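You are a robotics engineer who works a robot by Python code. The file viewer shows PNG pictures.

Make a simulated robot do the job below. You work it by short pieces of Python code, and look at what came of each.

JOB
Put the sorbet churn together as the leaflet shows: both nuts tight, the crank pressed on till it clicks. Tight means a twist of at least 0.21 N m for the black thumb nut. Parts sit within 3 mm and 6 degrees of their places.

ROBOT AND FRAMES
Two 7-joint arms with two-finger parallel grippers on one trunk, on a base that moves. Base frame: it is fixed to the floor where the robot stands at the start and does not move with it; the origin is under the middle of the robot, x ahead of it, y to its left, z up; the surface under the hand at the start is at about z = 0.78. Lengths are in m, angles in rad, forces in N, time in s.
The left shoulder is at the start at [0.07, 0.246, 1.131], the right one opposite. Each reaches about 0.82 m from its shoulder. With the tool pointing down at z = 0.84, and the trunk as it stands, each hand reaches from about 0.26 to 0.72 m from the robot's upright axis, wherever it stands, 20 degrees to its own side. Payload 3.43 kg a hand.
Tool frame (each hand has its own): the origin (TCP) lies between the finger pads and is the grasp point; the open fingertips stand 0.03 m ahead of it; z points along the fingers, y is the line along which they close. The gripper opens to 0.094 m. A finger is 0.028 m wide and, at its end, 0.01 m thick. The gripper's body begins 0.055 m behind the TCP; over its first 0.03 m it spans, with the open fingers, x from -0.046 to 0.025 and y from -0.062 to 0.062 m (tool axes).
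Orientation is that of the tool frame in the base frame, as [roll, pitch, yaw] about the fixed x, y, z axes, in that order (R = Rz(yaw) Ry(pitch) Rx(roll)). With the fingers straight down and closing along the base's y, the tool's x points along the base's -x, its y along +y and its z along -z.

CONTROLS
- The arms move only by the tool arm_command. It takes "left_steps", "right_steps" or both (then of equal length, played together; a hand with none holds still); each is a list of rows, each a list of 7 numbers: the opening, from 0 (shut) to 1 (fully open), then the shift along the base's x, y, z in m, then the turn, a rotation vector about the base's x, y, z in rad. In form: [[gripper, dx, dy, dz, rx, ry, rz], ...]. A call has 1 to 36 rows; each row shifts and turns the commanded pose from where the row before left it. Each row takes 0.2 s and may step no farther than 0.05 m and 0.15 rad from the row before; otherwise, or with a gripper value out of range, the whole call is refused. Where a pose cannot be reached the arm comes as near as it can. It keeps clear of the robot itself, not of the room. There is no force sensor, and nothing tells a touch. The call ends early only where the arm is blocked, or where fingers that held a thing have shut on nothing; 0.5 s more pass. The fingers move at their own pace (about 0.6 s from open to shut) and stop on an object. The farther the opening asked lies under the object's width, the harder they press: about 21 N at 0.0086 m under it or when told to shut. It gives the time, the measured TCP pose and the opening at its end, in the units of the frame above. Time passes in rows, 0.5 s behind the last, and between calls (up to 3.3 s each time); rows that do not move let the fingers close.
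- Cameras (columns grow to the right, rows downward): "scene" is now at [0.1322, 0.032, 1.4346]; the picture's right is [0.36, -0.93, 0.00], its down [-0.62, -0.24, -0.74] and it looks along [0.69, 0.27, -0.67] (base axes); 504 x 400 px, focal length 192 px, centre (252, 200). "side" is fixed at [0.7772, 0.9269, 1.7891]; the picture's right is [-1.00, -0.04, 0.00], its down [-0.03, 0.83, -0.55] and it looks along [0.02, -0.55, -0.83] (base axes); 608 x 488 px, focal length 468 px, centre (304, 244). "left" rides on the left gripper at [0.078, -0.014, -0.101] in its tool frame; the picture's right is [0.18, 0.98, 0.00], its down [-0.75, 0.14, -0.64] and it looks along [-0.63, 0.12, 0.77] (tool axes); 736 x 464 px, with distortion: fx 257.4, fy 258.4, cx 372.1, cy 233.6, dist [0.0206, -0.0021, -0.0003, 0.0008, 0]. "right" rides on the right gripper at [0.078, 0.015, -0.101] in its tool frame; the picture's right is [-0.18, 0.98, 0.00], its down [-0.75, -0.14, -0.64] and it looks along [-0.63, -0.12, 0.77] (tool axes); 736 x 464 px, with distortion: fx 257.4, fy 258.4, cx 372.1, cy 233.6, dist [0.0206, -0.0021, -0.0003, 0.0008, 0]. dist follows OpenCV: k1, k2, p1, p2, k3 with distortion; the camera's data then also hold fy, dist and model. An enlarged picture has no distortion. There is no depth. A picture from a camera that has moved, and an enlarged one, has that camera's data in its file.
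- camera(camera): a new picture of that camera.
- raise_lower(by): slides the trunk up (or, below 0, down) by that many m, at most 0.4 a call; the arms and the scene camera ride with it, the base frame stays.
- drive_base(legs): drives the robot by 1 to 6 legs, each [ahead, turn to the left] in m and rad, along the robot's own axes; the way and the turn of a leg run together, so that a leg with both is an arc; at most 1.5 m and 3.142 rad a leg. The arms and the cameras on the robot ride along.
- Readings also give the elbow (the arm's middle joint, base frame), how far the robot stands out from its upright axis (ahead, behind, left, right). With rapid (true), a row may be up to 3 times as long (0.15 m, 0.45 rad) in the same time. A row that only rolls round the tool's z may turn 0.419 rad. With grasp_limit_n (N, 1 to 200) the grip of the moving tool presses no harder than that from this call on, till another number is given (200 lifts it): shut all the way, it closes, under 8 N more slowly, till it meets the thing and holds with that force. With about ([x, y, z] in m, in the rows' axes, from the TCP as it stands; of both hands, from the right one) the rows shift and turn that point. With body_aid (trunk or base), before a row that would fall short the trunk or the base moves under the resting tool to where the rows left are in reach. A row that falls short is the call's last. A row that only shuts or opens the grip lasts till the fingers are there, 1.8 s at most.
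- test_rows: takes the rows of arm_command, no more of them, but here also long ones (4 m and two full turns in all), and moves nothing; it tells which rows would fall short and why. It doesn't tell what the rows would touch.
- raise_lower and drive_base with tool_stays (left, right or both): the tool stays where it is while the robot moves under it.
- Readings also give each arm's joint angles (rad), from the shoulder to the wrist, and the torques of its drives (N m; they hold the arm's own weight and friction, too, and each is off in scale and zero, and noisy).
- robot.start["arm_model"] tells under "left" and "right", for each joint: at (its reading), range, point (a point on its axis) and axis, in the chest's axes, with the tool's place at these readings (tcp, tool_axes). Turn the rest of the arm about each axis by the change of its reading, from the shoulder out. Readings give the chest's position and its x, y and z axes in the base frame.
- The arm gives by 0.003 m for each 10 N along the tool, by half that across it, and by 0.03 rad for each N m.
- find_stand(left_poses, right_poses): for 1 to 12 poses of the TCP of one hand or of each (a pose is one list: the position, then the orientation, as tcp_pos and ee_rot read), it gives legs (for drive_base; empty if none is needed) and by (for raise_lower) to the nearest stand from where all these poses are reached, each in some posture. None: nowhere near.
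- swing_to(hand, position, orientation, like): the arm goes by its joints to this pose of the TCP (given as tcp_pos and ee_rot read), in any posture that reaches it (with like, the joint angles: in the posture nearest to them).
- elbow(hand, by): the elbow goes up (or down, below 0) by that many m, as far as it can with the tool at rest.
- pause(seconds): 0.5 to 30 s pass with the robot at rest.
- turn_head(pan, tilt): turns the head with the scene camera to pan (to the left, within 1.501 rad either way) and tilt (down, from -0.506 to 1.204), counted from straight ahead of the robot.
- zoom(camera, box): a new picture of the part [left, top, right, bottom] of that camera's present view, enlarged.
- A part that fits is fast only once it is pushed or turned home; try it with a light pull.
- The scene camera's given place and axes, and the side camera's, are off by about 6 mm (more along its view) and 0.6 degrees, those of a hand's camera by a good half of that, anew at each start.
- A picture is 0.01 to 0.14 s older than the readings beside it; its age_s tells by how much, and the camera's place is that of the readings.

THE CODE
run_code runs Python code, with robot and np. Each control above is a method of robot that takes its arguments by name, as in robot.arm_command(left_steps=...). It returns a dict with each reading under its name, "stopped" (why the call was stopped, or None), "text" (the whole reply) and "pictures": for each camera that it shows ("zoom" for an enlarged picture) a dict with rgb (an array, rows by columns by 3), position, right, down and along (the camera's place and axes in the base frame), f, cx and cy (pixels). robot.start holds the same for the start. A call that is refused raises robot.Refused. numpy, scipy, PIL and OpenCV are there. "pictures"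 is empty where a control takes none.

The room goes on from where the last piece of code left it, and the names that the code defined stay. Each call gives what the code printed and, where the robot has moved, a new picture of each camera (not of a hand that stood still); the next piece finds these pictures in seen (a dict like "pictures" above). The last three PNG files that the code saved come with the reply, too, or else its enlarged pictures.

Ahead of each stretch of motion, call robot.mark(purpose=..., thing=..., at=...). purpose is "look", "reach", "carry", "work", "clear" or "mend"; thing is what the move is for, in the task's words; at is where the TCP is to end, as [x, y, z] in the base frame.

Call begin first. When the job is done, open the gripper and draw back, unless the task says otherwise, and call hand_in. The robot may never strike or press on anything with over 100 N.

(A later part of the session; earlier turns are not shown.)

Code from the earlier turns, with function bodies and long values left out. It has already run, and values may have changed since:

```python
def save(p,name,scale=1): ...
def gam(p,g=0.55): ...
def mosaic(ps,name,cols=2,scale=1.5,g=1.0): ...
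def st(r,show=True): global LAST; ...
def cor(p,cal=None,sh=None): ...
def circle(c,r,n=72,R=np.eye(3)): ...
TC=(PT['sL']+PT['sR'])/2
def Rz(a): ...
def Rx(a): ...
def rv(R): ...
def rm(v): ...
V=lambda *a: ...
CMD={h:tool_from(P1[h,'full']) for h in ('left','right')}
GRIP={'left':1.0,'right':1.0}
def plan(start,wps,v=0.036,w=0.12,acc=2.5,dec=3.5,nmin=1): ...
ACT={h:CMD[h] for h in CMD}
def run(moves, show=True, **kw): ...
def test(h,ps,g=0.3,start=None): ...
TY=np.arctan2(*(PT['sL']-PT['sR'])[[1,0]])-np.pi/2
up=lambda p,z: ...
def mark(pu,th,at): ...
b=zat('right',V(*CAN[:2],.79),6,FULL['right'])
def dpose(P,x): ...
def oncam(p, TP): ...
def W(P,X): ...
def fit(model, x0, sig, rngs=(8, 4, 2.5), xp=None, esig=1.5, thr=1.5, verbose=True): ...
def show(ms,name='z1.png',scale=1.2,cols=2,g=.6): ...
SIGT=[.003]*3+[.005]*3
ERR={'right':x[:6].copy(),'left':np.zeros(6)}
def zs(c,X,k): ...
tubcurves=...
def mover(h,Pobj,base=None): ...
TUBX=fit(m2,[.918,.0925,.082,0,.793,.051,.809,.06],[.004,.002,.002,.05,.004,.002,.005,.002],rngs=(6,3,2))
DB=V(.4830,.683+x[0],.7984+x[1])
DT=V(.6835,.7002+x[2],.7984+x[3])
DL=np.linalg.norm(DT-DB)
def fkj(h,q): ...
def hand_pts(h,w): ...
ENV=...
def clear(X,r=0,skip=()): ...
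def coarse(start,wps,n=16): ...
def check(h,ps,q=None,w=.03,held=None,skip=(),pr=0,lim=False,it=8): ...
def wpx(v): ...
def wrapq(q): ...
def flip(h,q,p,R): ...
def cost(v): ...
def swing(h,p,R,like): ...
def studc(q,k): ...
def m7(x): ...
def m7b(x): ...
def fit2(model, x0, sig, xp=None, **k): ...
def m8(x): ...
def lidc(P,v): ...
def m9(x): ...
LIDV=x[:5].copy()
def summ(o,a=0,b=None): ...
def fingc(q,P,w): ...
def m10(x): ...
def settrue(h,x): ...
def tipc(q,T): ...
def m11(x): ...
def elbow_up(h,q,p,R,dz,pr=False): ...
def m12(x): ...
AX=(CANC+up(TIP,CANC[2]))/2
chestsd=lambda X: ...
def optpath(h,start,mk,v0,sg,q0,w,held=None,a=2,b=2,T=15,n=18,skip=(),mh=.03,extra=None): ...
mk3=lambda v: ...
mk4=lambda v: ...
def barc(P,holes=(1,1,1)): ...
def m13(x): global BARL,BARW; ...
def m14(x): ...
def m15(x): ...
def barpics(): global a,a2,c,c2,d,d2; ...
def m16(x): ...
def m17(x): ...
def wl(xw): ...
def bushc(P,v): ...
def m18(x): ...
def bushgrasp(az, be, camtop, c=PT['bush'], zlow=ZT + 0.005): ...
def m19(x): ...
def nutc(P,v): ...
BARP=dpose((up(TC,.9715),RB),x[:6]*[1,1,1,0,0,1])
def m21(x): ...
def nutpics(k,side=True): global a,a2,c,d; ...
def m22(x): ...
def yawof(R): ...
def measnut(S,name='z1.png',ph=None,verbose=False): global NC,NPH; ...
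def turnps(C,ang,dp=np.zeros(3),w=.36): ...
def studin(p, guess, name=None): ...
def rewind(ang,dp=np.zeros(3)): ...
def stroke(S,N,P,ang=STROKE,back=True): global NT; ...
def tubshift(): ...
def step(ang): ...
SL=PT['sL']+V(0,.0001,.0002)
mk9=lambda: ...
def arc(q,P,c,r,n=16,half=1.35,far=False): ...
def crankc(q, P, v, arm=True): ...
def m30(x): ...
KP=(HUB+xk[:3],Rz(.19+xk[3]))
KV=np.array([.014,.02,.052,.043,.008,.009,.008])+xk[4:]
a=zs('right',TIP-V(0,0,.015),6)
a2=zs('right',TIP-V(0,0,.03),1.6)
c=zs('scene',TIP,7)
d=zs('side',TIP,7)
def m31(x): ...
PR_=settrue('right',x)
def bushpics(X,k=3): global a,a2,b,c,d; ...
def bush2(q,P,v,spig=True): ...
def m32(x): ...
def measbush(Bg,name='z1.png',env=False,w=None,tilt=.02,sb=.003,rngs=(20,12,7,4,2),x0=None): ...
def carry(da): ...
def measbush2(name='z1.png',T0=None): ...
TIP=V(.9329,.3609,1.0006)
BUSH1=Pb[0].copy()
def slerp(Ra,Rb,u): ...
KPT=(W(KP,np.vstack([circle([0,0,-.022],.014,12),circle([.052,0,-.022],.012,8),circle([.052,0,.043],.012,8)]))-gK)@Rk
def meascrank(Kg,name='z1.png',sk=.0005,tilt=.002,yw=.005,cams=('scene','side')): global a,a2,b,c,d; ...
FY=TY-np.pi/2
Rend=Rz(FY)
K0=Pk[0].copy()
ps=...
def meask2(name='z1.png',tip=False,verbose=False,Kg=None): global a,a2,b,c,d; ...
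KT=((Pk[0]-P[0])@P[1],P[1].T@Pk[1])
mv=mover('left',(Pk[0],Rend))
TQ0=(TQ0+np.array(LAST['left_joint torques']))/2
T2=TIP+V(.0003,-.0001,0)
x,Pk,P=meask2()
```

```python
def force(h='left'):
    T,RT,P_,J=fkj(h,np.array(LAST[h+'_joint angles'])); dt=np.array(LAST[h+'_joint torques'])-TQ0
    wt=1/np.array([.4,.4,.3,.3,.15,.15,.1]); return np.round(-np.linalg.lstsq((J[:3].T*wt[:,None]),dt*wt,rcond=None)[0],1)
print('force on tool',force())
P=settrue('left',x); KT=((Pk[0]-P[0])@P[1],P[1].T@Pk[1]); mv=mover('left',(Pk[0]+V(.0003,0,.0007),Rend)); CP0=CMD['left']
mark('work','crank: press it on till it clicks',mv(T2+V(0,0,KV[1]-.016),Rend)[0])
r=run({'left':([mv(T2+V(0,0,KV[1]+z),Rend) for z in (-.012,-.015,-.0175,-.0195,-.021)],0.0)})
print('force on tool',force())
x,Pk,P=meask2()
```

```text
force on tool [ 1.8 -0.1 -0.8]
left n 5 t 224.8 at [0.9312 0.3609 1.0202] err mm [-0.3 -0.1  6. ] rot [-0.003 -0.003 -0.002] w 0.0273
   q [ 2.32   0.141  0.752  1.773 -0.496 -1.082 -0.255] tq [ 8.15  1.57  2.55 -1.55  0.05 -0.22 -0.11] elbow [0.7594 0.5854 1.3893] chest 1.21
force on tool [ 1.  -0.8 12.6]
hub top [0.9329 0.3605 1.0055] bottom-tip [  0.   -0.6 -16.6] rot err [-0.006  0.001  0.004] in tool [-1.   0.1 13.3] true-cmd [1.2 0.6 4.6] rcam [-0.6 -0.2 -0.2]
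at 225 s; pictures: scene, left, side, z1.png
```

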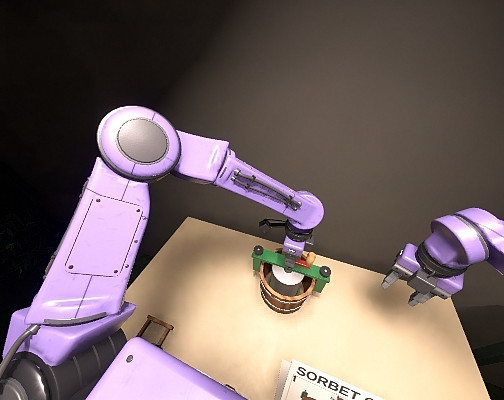

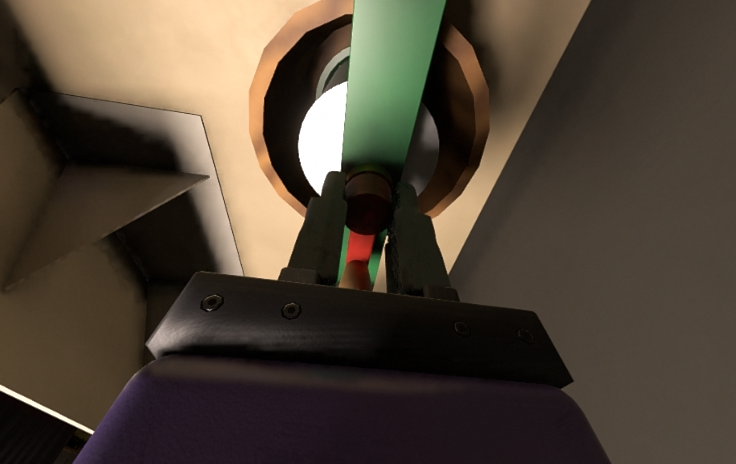

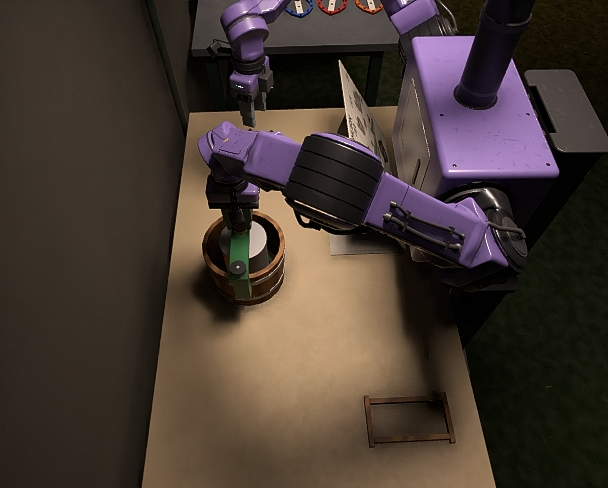

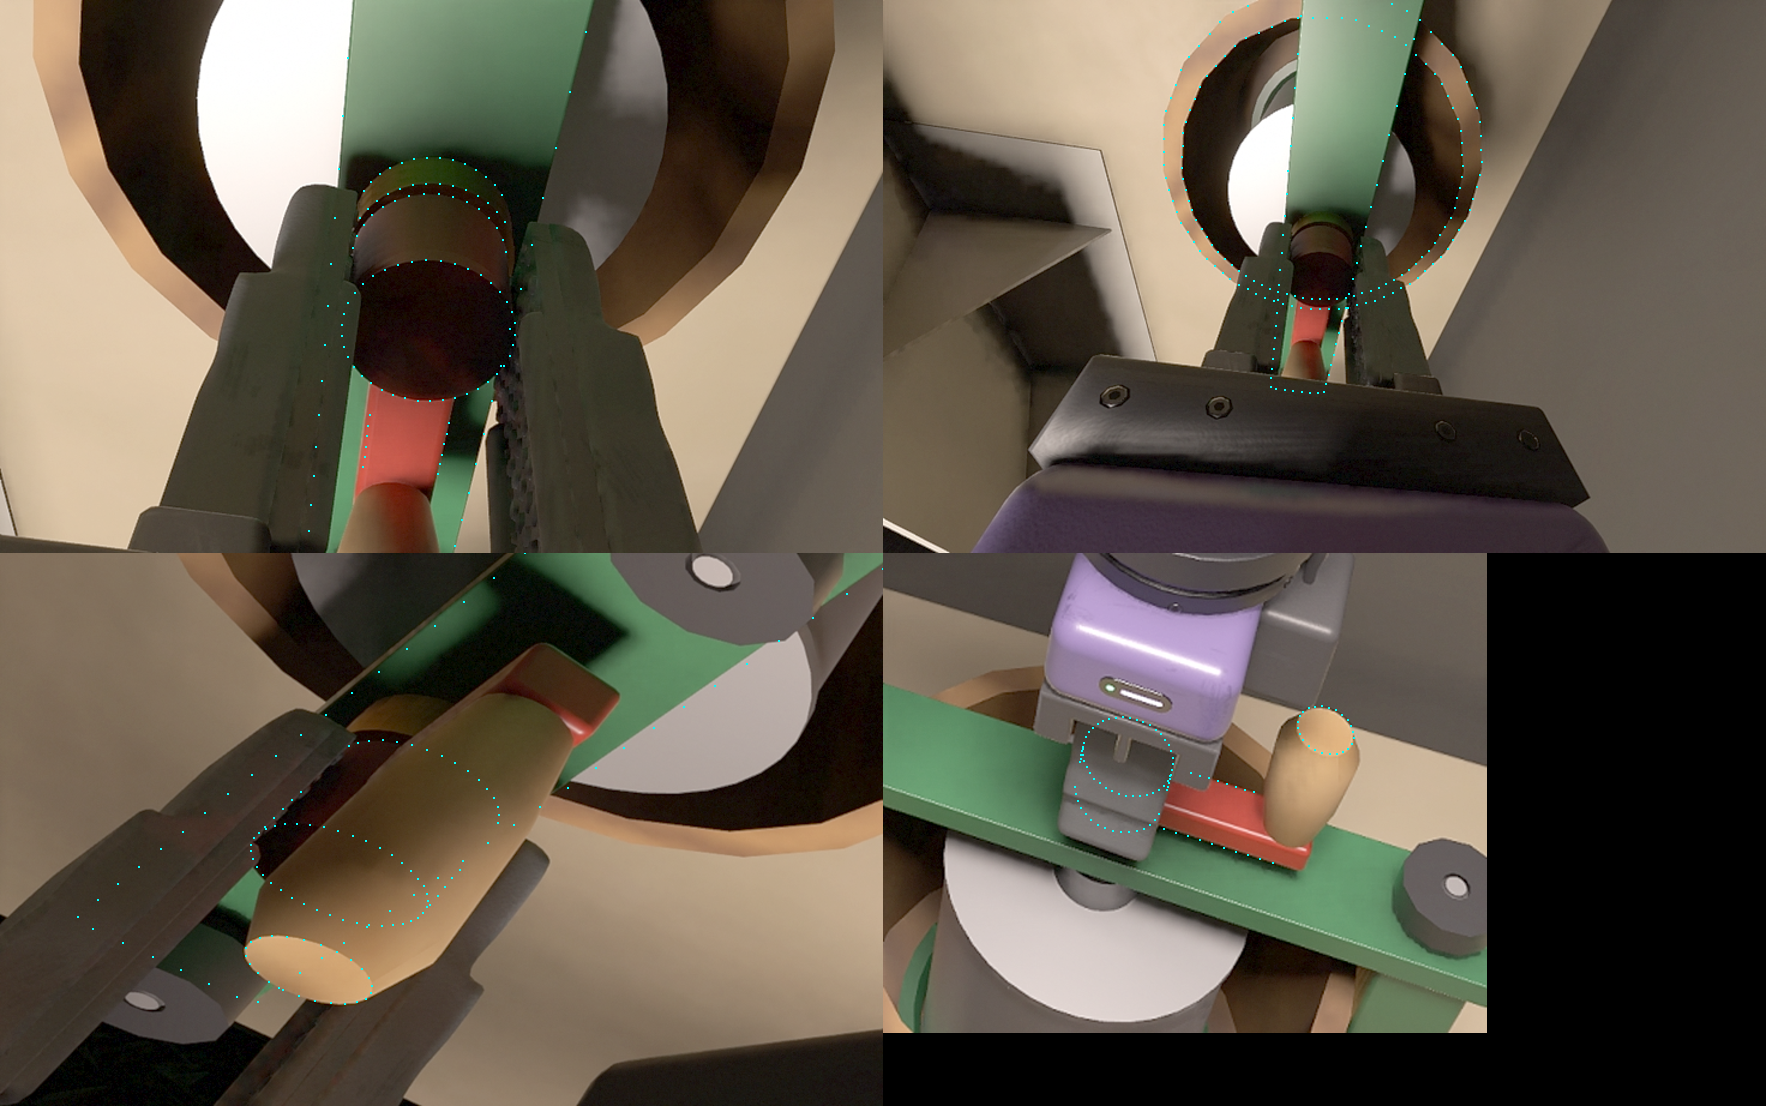

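```python
P=settrue('left',x); KT=((Pk[0]-P[0])@P[1],P[1].T@Pk[1]); KS=(V(.9331,.3608,Pk[0][2]),Rend); KNOB=W(KS,[KV[2],0,KV[3]])[0]
def knobz(z0=0):
    p=zs('right',KNOB,6); s_=zs('scene',KNOB,10); d_=zs('side',KNOB,8); qs=[oncam(p,{'right':PR_}),cor(s_)]
    m=lambda x:[(q,circle(KNOB+x,KV[4],40)) for q in qs]
    xx=fit(m,[0,0,z0],[.003]*3,rngs=(14,8,4,2),verbose=False); print('knob shift mm',np.round(xx*1e3,2)); return xx
k1=knobz(); CP1=CMD['left']
r=run({'left':([(CP1[0]-V(0,0,z),CP1[1]) for z in (.002,.004,.0055)],0.0)})
print('force on tool',force()); k2=knobz()
x,Pk,P=meask2()
```

```text
knob shift mm [0.61 0.39 0.41]
left n 3 t 225.7 at [0.9326 0.3603 1.0156] err mm [ 1.1 -0.7  6.9] rot [-0.005 -0.003 -0.002] w 0.0273
   q [ 2.313  0.138  0.75   1.77  -0.499 -1.075 -0.258] tq [ 7.65  0.59  1.83 -1.34 -0.12 -0.17 -0.12] elbow [0.7609 0.5834 1.3887] chest 1.2099
force on tool [-0.  -0.7 15.3]
knob shift mm [ 1.41 -0.76  0.34]
hub top [0.9335 0.3594 1.0043] bottom-tip [  0.6  -1.6 -17.8] rot err [-0.004 -0.001  0.006] in tool [-1.7  0.3 11. ] true-cmd [1.6 0.3 6.7] rcam [-0.4 -0.   0. ]
at 226 s; pictures: scene, left, side, z1.png
```

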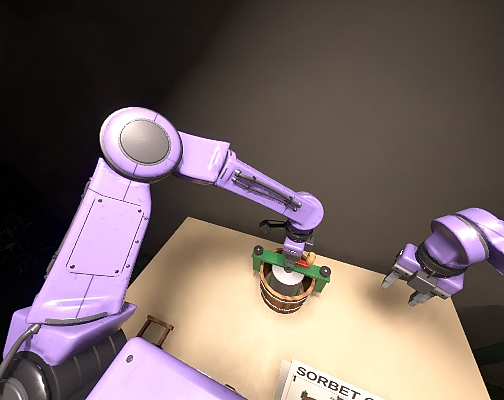

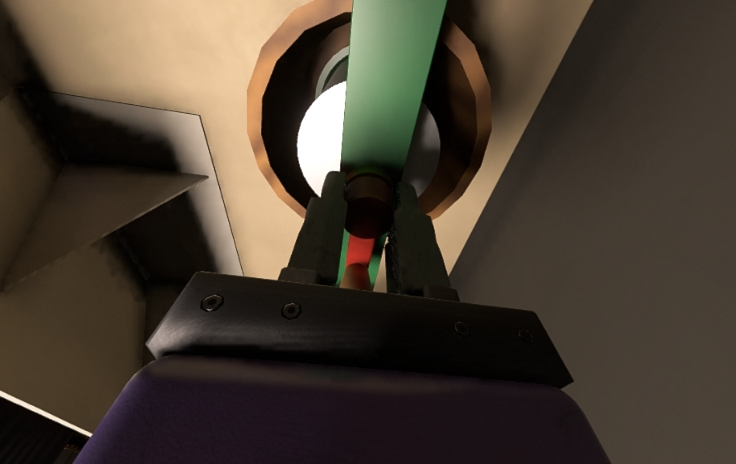

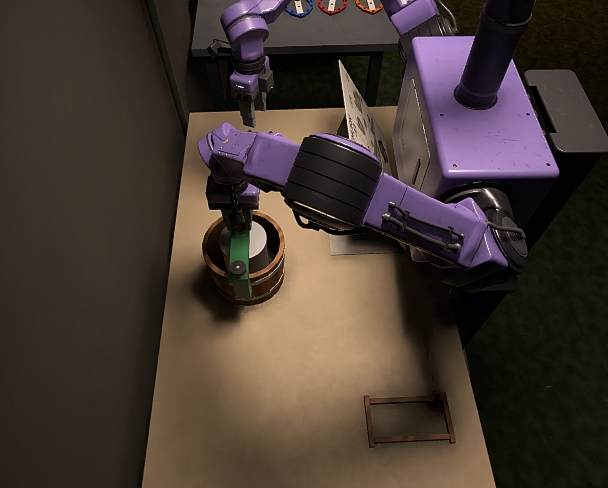

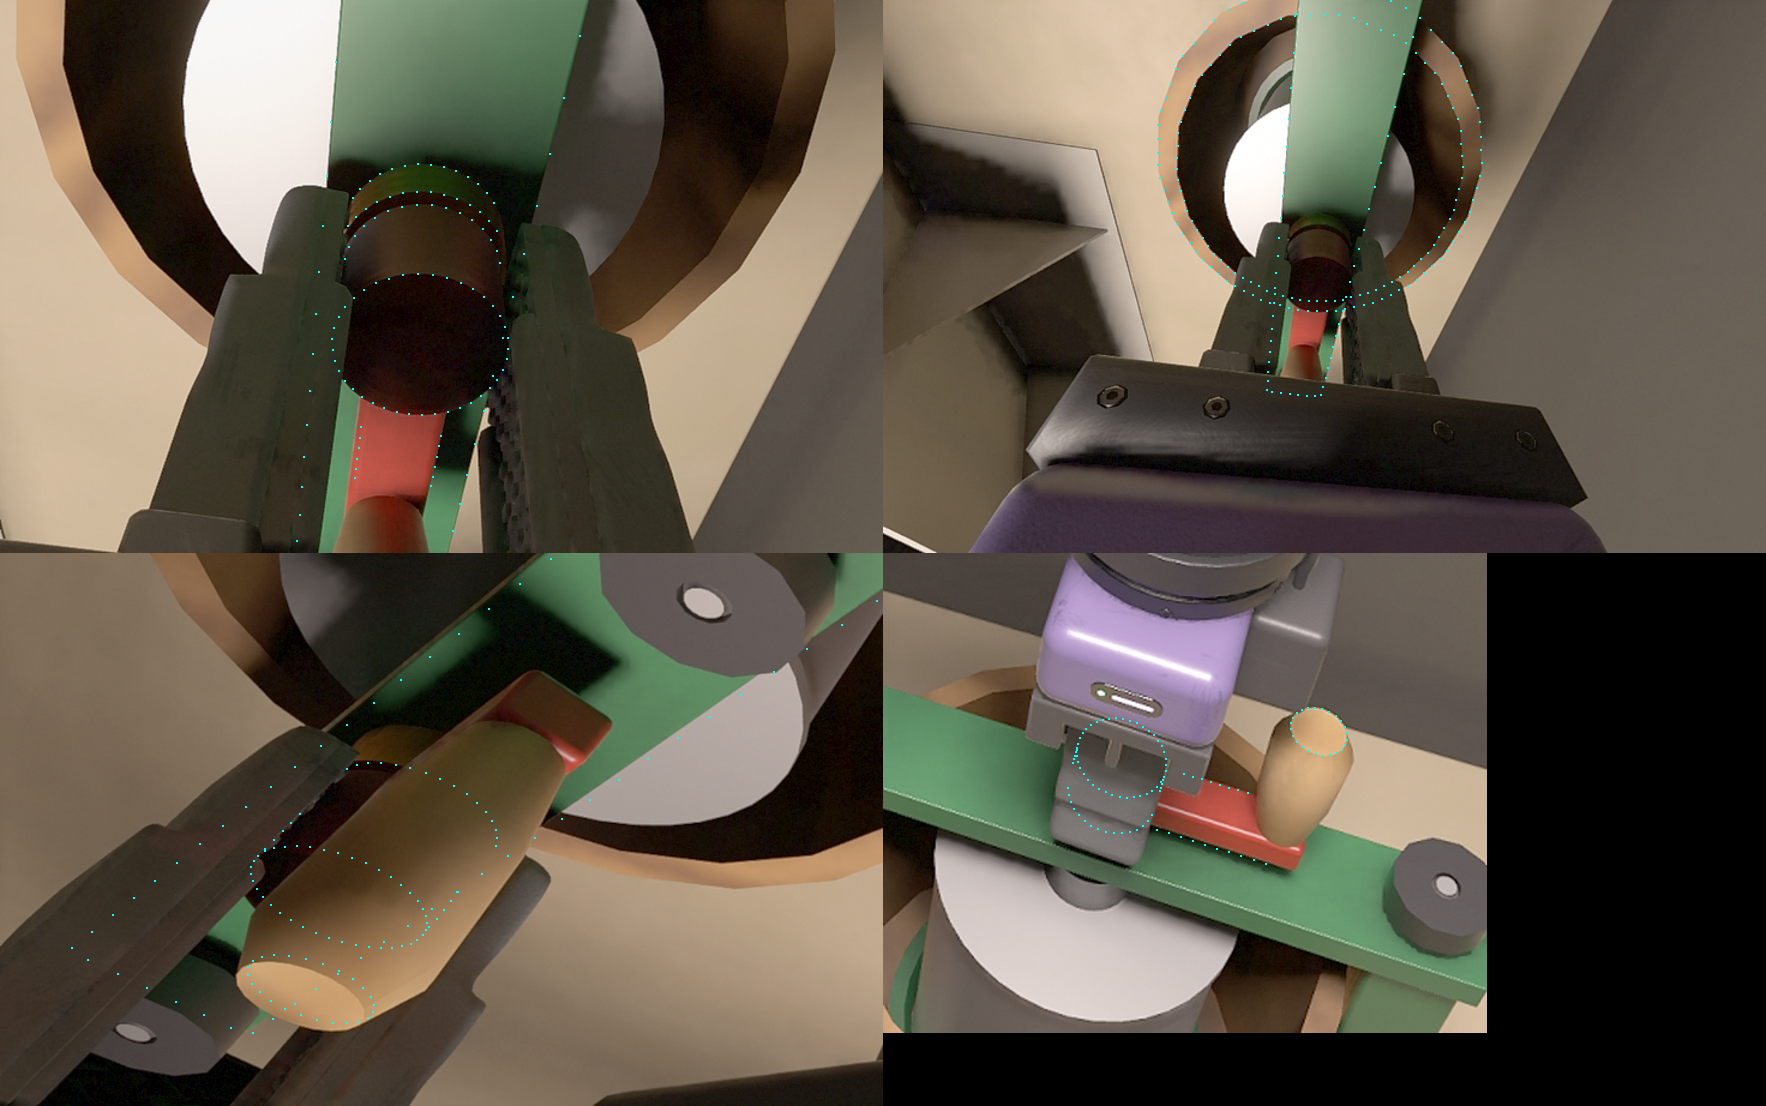

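```python
P=settrue('left',x); KT=((KS[0]+V(0,0,.0004)-P[0])@P[1],P[1].T@Rend); print(KT[0])
ref={'scene':zs('scene',up(TC,.95),7),'side':zs('side',up(TC,.97),8),'right':zs('right',up(TC,.97),5)}
CP2=CMD['left']
r=run({'left':([(CP2[0]+V(-.0003,.0003,z),CP2[1]) for z in (.004,.007,.0095,.0115)],0.0)})
print('force on tool',force()); k3=knobz(.002)
x,Pk,P=meask2()
new={'scene':zs('scene',up(TC,.95),7),'side':zs('side',up(TC,.97),8),'right':zs('right',up(TC,.97),5)}
mosaic([ref['scene'],new['scene'],ref['side'],new['side'],ref['right'],new['right']],'z2.png',scale=1.1,g=.5)
```

```text
[-0.0004 -0.      0.0094]
left n 4 t 227.0 at [0.9334 0.3589 1.0199] err mm [ 2.2 -2.3 -0.2] rot [-0.002  0.002 -0.002] w 0.0273
   q [ 2.325  0.14   0.752  1.773 -0.485 -1.089 -0.257] tq [14.73  3.96  6.31 -4.53  0.11 -0.27 -0.1 ] elbow [0.7565 0.5848 1.3933] chest 1.2107
force on tool [ 2.3 -1.  -4.9]
knob shift mm [ 0.01 -0.82  4.1 ]
hub top [0.933  0.3605 1.0094] bottom-tip [  0.1  -0.3 -12.7] rot err [ 0.003 -0.004  0.004] in tool [-0.9  0.   9.7] true-cmd [ 1.7  0.2 -1.1] rcam [-0.1 -0.1 -0.1]
at 227 s; pictures: scene, left, side, z1.png, z2.png
```

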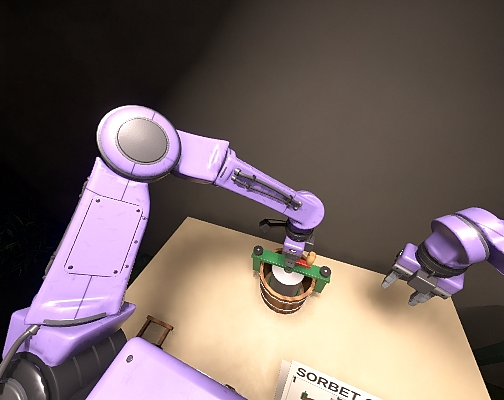

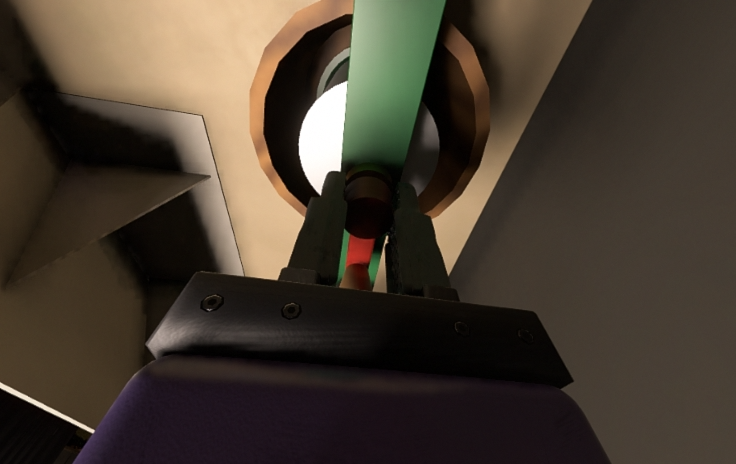

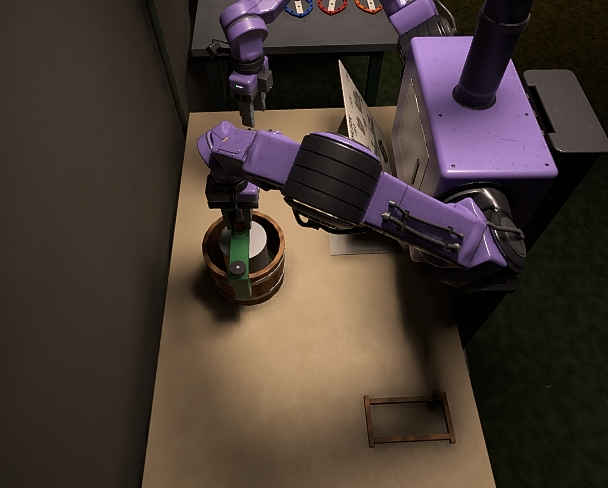

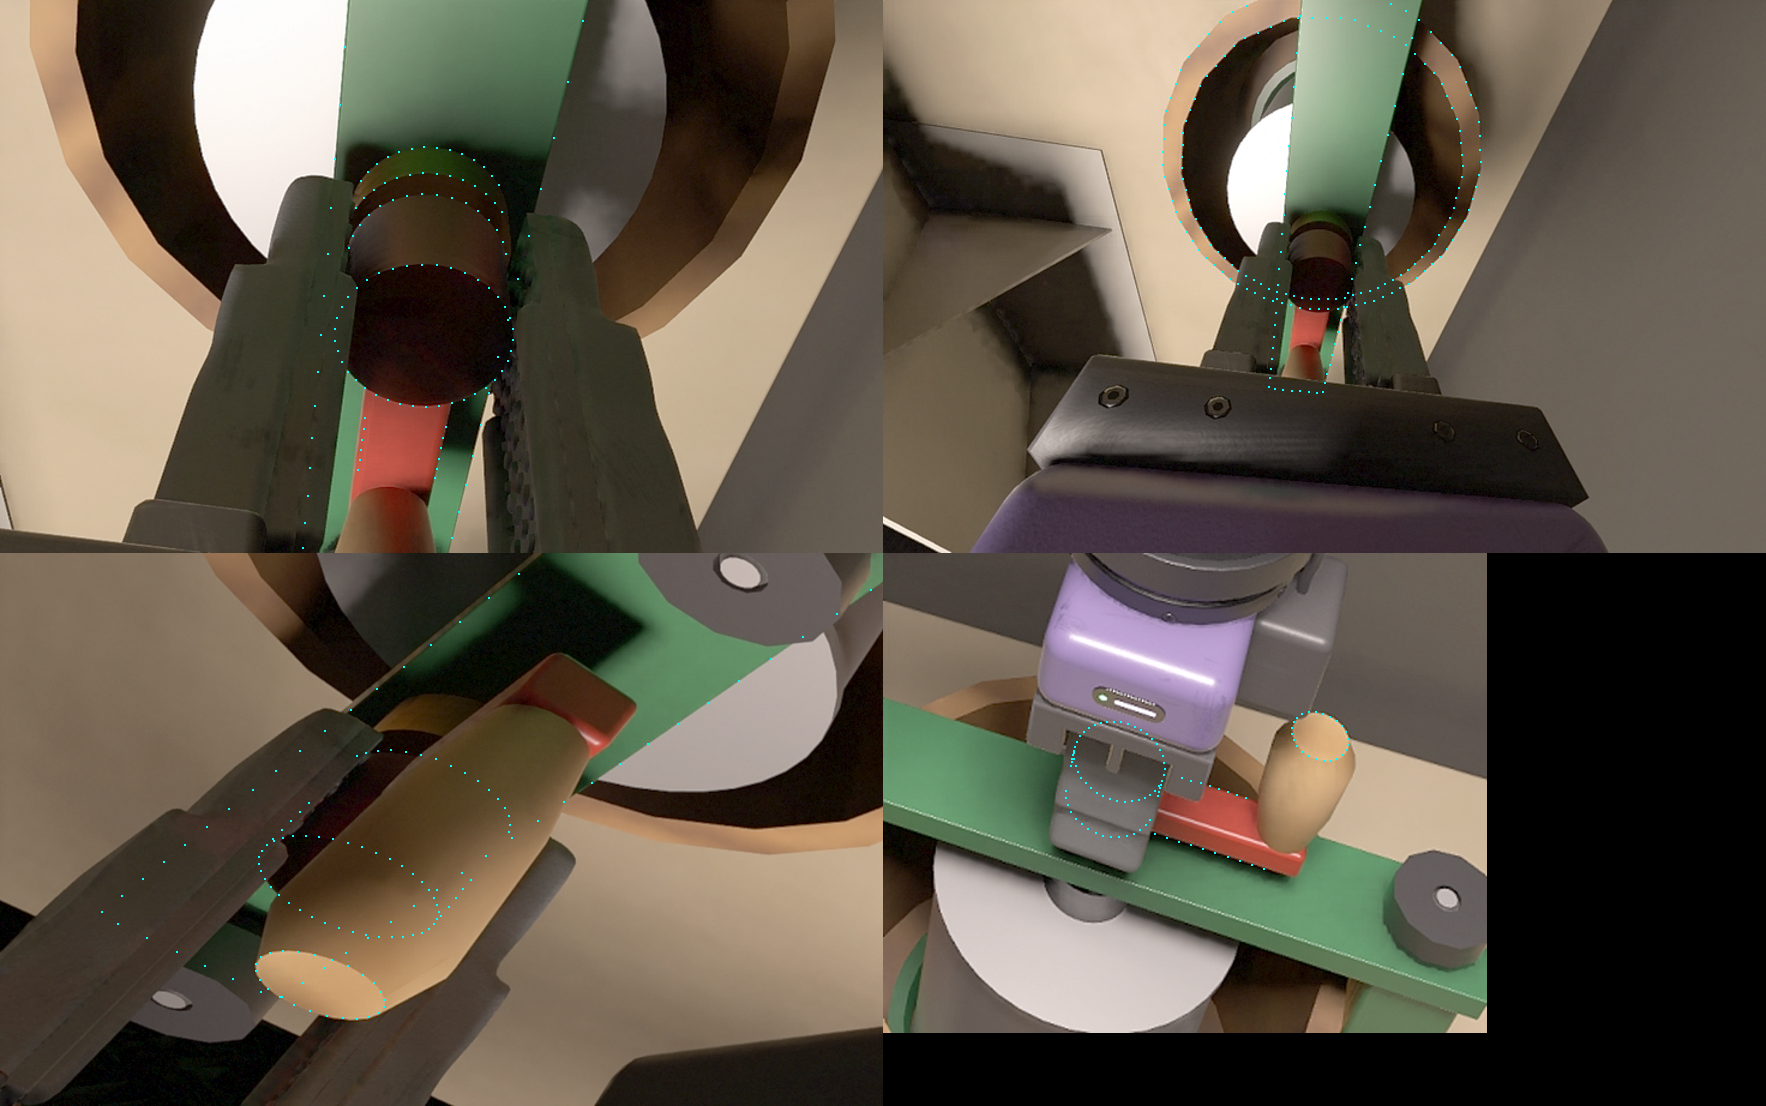

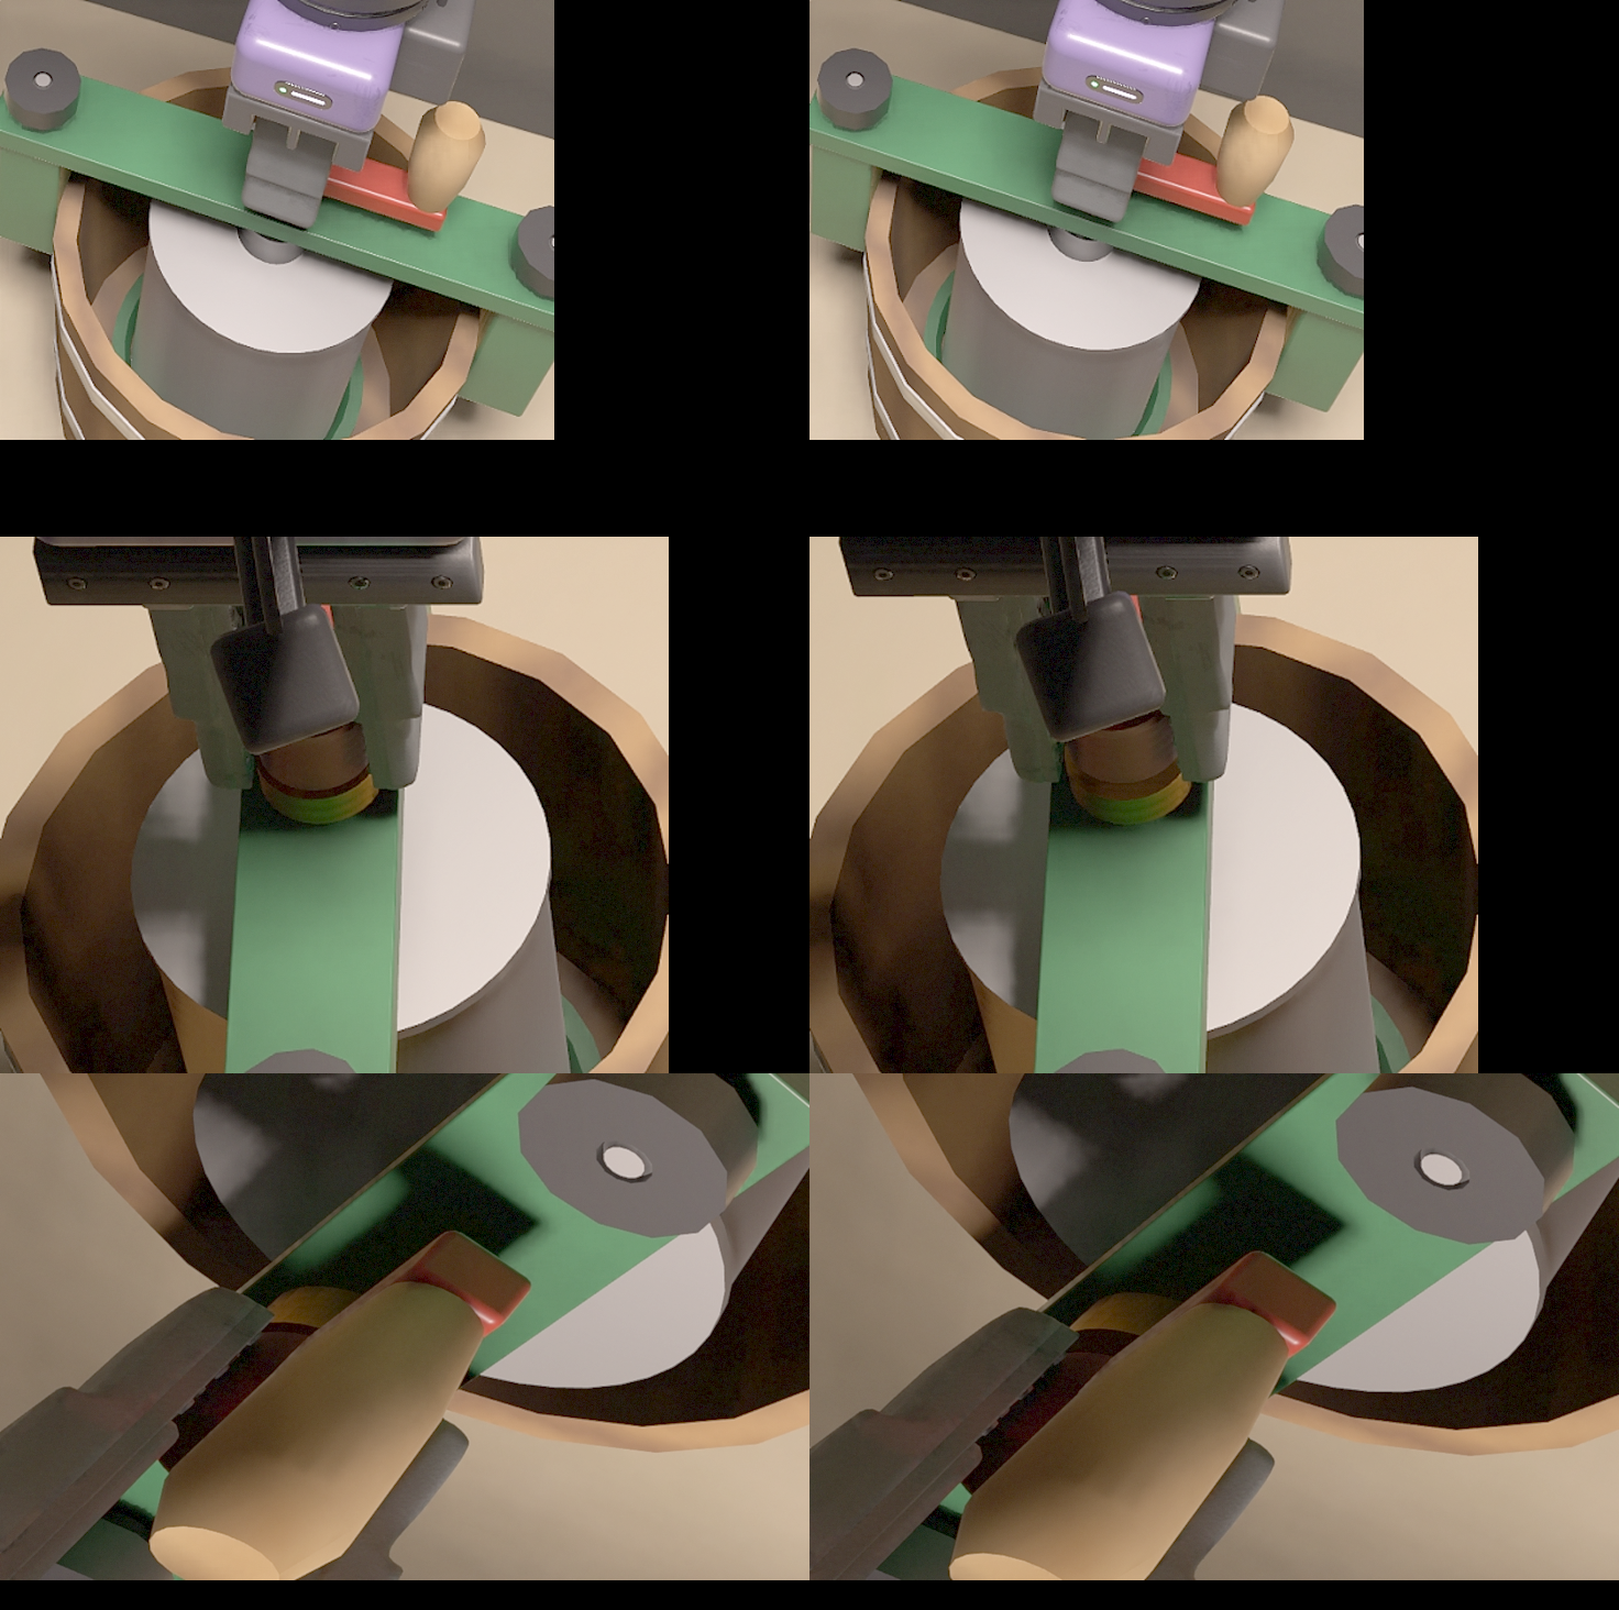

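```python
print(LIDV, AX, DL, DB, DT)
def lidfit(S_,name):
    def m(x):
        Pl=dpose((up(AX,.9337),np.eye(3)),np.r_[x[:5],0]); o=[]
        for i,k in enumerate(('side','scene','right')):
            q=dict(oncam(S_[k],{'right':PR_})); q['position']=q['position']+x[5+2*i]*q['right']+x[6+2*i]*q['down']
            o+=[(q,W(Pl,circle([0,0,0],.052,96)))]+[(q,t) for t in tubcurves(TUBX)[:2]+barc(BARP,(0,0,0))]
        return o
    x=fit(m,np.zeros(11),[.003]*3+[.02]*2+[.001]*6,rngs=(10,6,3,2)); show(m(x),name,scale=1.2); return x
xa=lidfit(ref,'z1.png'); xb=lidfit(new,'z2.png'); print(np.round((xb-xa)*1e3,2))
```

```text
[0.0056 0.0149 0.018  0.052  0.018 ] [0.9334 0.3603 0.9292] 0.20120926580939053 [0.483  0.6836 0.8   ] [0.6835 0.7003 0.7975]
x(e-3) [-0.3  0.1  0.1  1.5  2.4 -0.1 -0.2  0.1  0.2  1.7  0.7] 
  sd [0.08 0.1  0.13 2.81 2.39 0.06 0.08 0.1  0.09 0.09 0.07]
   side:67/97~0.2 side:26/80~0.0 side:43/80~0.0 side:8/25~0.4 side:8/25~0.3 side:0/6~0.0 side:0/6~0.0 scene:52/97~0.2 scene:40/80~0.2 scene:45/80~0.0 scene:10/25~0.4 scene:22/25~0.7 scene:0/6~0.0 scene:0/6~0.0 right:47/97~0.3 right:21/80~0.3 right:23/80~0.3 right:6/25~1.0 right:10/25~0.6 right:1/6~0.4 right:0/6~0.0
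x(e-3) [-0.3  0.1  0.1  1.9  3.  -0.1 -0.2 -0.1  0.2  0.5 -0.3] 
  sd [0.07 0.1  0.13 2.85 2.4  0.06 0.08 0.1  0.09 0.09 0.06]
   side:66/97~0.2 side:25/80~0.0 side:42/80~0.1 side:9/25~0.3 side:9/25~0.3 side:0/6~0.0 side:0/6~0.0 scene:45/97~0.2 scene:38/80~0.0 scene:48/80~0.2 scene:11/25~0.3 scene:22/25~0.8 scene:0/6~0.0 scene:1/6~0.7 right:47/97~0.3 right:23/80~0.3 right:23/80~0.2 right:10/25~0.5 right:10/25~0.2 right:1/6~0.3 right:0/6~0.0
[-0.01 -0.01 -0.01  0.34  0.63  0.   -0.   -0.2   0.01 -1.2  -0.97]
at 227 s; pictures: z1.png, z2.png
```

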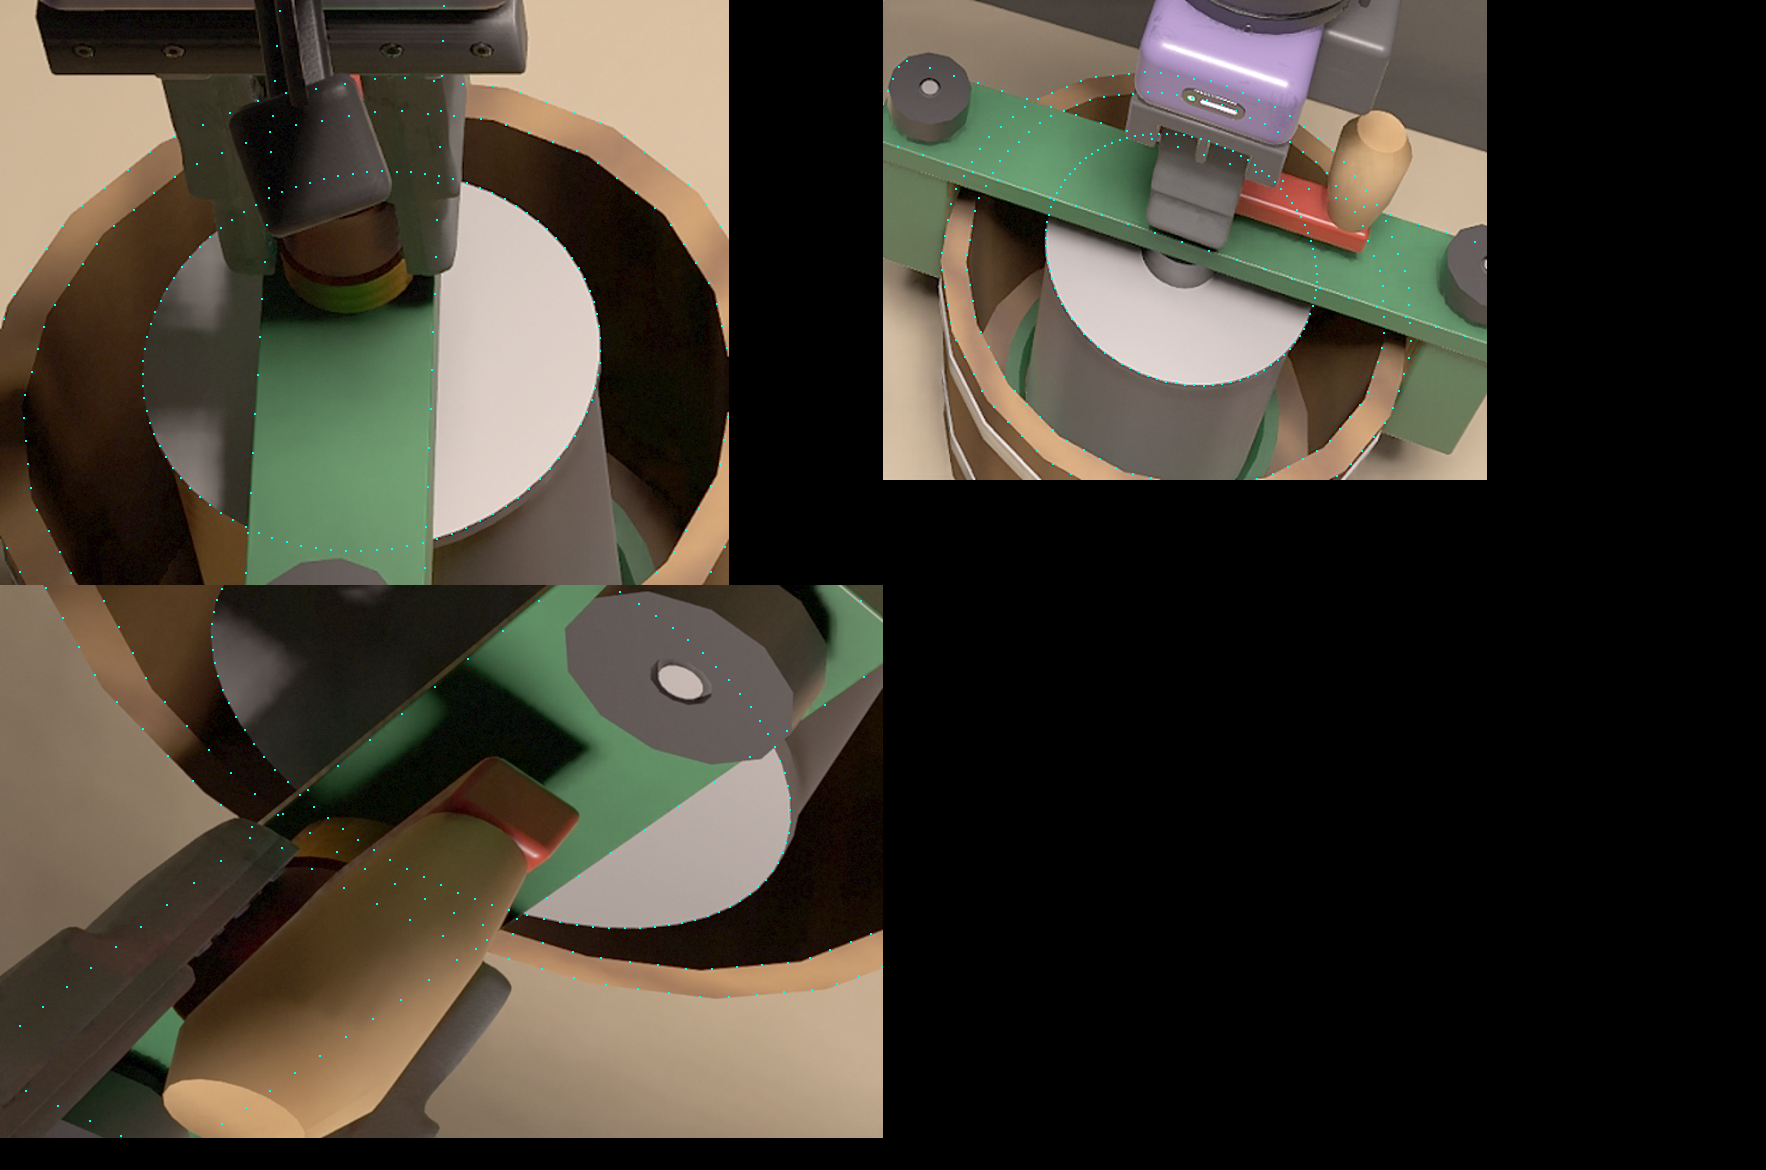

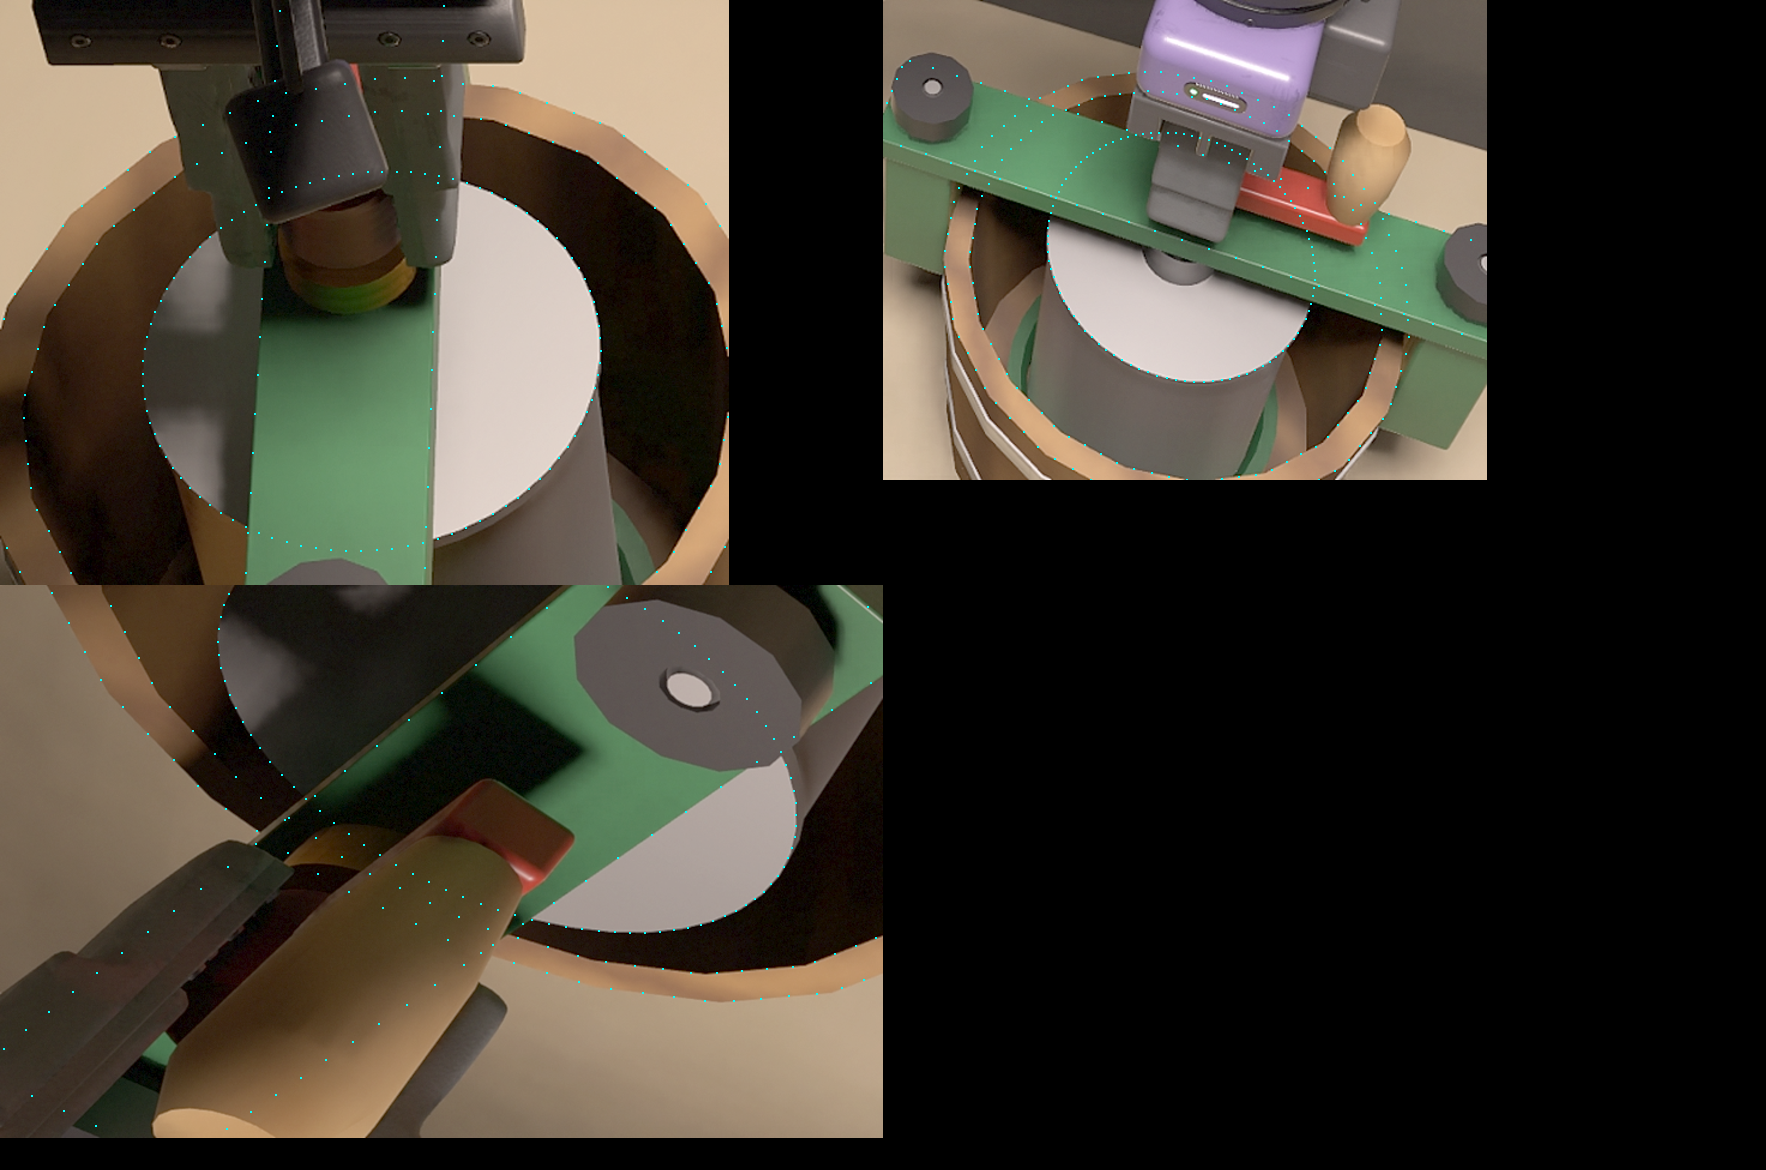

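```python
from scipy.optimize import minimize
TG=up(TIP,.9855); C=CMD['right']; HPr=hand_pts('right',.047)
CR=np.array([[-.18,.98,0],[-.75,-.14,-.64],[-.63,-.12,.77]])
def lookpose(z):
    p=C[0]+z[:3]; R=rm(z[3:])@C[1]; cp=W((p,R),[.078,.015,-.101])[0]; v=TG-cp; vc=CR@(v@R); uv=np.array([372+257*vc[0]/vc[2],233+258*vc[1]/vc[2]])
    el=np.degrees(np.arctan2(-v[2],np.linalg.norm(v[:2]))); az=np.degrees(np.arctan2(-v[0],v[1])-TY)
    return p,R,cp,uv,el,az,np.linalg.norm(v),min(float(f(W((p,R),HPr)).min()) for k,f in ENV.items() if k!='crank')
sols={}
for sg in (1,-1):
    def cost(z):
        p,R,cp,uv,el,az,D,cl=lookpose(z); h=lambda t:max(0,t)**2
        return (np.linalg.norm(z[:3])/.04)**2*.02+(np.linalg.norm(z[3:])/.13)**2*.02+(el-3.5)**2*.5+h(24-sg*az)*.3+h(50-uv[0])*.01+h(uv[0]-170)*.01+h(uv[1]-275)*.01+h((D-.30)*100)+h((.06-cl)*100)
    s_=minimize(cost,[.08*sg,0,-.14,.5,0,0],method='Nelder-Mead',options=dict(maxiter=3000,xatol=1e-3,fatol=1e-3,initial_simplex=np.array([.08*sg,0,-.14,.5,0,0])+np.vstack([np.zeros(6),np.diag([.03]*3+[.2]*3)])))
    o=lookpose(s_.x); sols[sg]=o; print(sg,s_.fun,np.round(s_.x,3),'p',o[0],'cam',o[2],o[3:],clear(W((o[0],o[1]),HPr)))
    ps=plan(C,[(o[0],o[1])]); summ(check('right',ps,w=.047)); print(len(ps))
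```

```text
1 0.6184442345845618 [ 0.047  0.039 -0.131  0.332  0.354  0.255] p [0.9672 0.1395 0.9489] cam [1.0755 0.0975 1.004 ] (array([125.7547, 275.1293]), np.float64(3.5324833988037776), np.float64(23.97352034555648), np.float64(0.3000972085601677), 0.05991795343048936) (0.0599, 'bar')
lim 0.45 hand (0.0599, 'bar') arm (0.0993, 'wall') held (1, '') q6 1.39 e 0.0000 qend [1.9  0.68 0.83 1.54 1.97 1.44 0.17]
8
-1 4.520091619580923 [-0.106  0.14  -0.113  0.583  0.295 -0.631] p [0.8142 0.2404 0.9669] cam [0.8521 0.1228 1.0019] (array([172.1606, 242.2398]), np.float64(3.732389502233035), np.float64(-23.19255867505443), np.float64(0.25198842896241463), 0.043484110243765015) (0.0435, 'prop')
lim 0.15 hand (0.0435, 'prop') arm (0.0812, 'leaf') held (1, '') q6 0.61 e 0.0000 qend [2.03 0.97 0.77 2.36 1.71 0.61 1.9 ]
11
at 227 s; pictures: none, as the robot has not moved
```

```python
o=sols[1]; ps=plan(CMD['right'],[(o[0],o[1])]); test('right',ps)
mark('look','crank: see whether it holds on the shaft under the light pull',o[0])
r=run({'right':(ps,GRIP['right'])}); print(LAST['left_joint torques'],force())
g1_=zs('right',TG,6); gs=[zs('right',TG,12) for _ in range(4)]
av=np.mean([g['rgb'].astype(float) for g in gs],0)
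save(gam(g1_,.5),'z1.png',2); save((255*np.clip(av/120,0,1)**.5).astype(np.uint8),'z2.png',2)
```

```text
every row is in reach
right n 8 t 229.1 at [0.9685 0.1383 0.9465] err mm [ 1.3 -1.2 -2.4] rot [-0.005 -0.001 -0.005] w 0.0475
   q [1.901 0.679 0.831 1.543 1.965 1.443 0.176] tq [14.77 -1.74  6.39 -1.85  0.43  0.15  0.1 ] elbow [ 0.8009 -0.0918  1.2712] chest 1.2107
[14.18, 3.7, 6.2, -4.47, 0.05, -0.14, -0.06] [ 1.5 -0.3 -3.2]
at 229 s; pictures: scene, right, side, z1.png, z2.png
```

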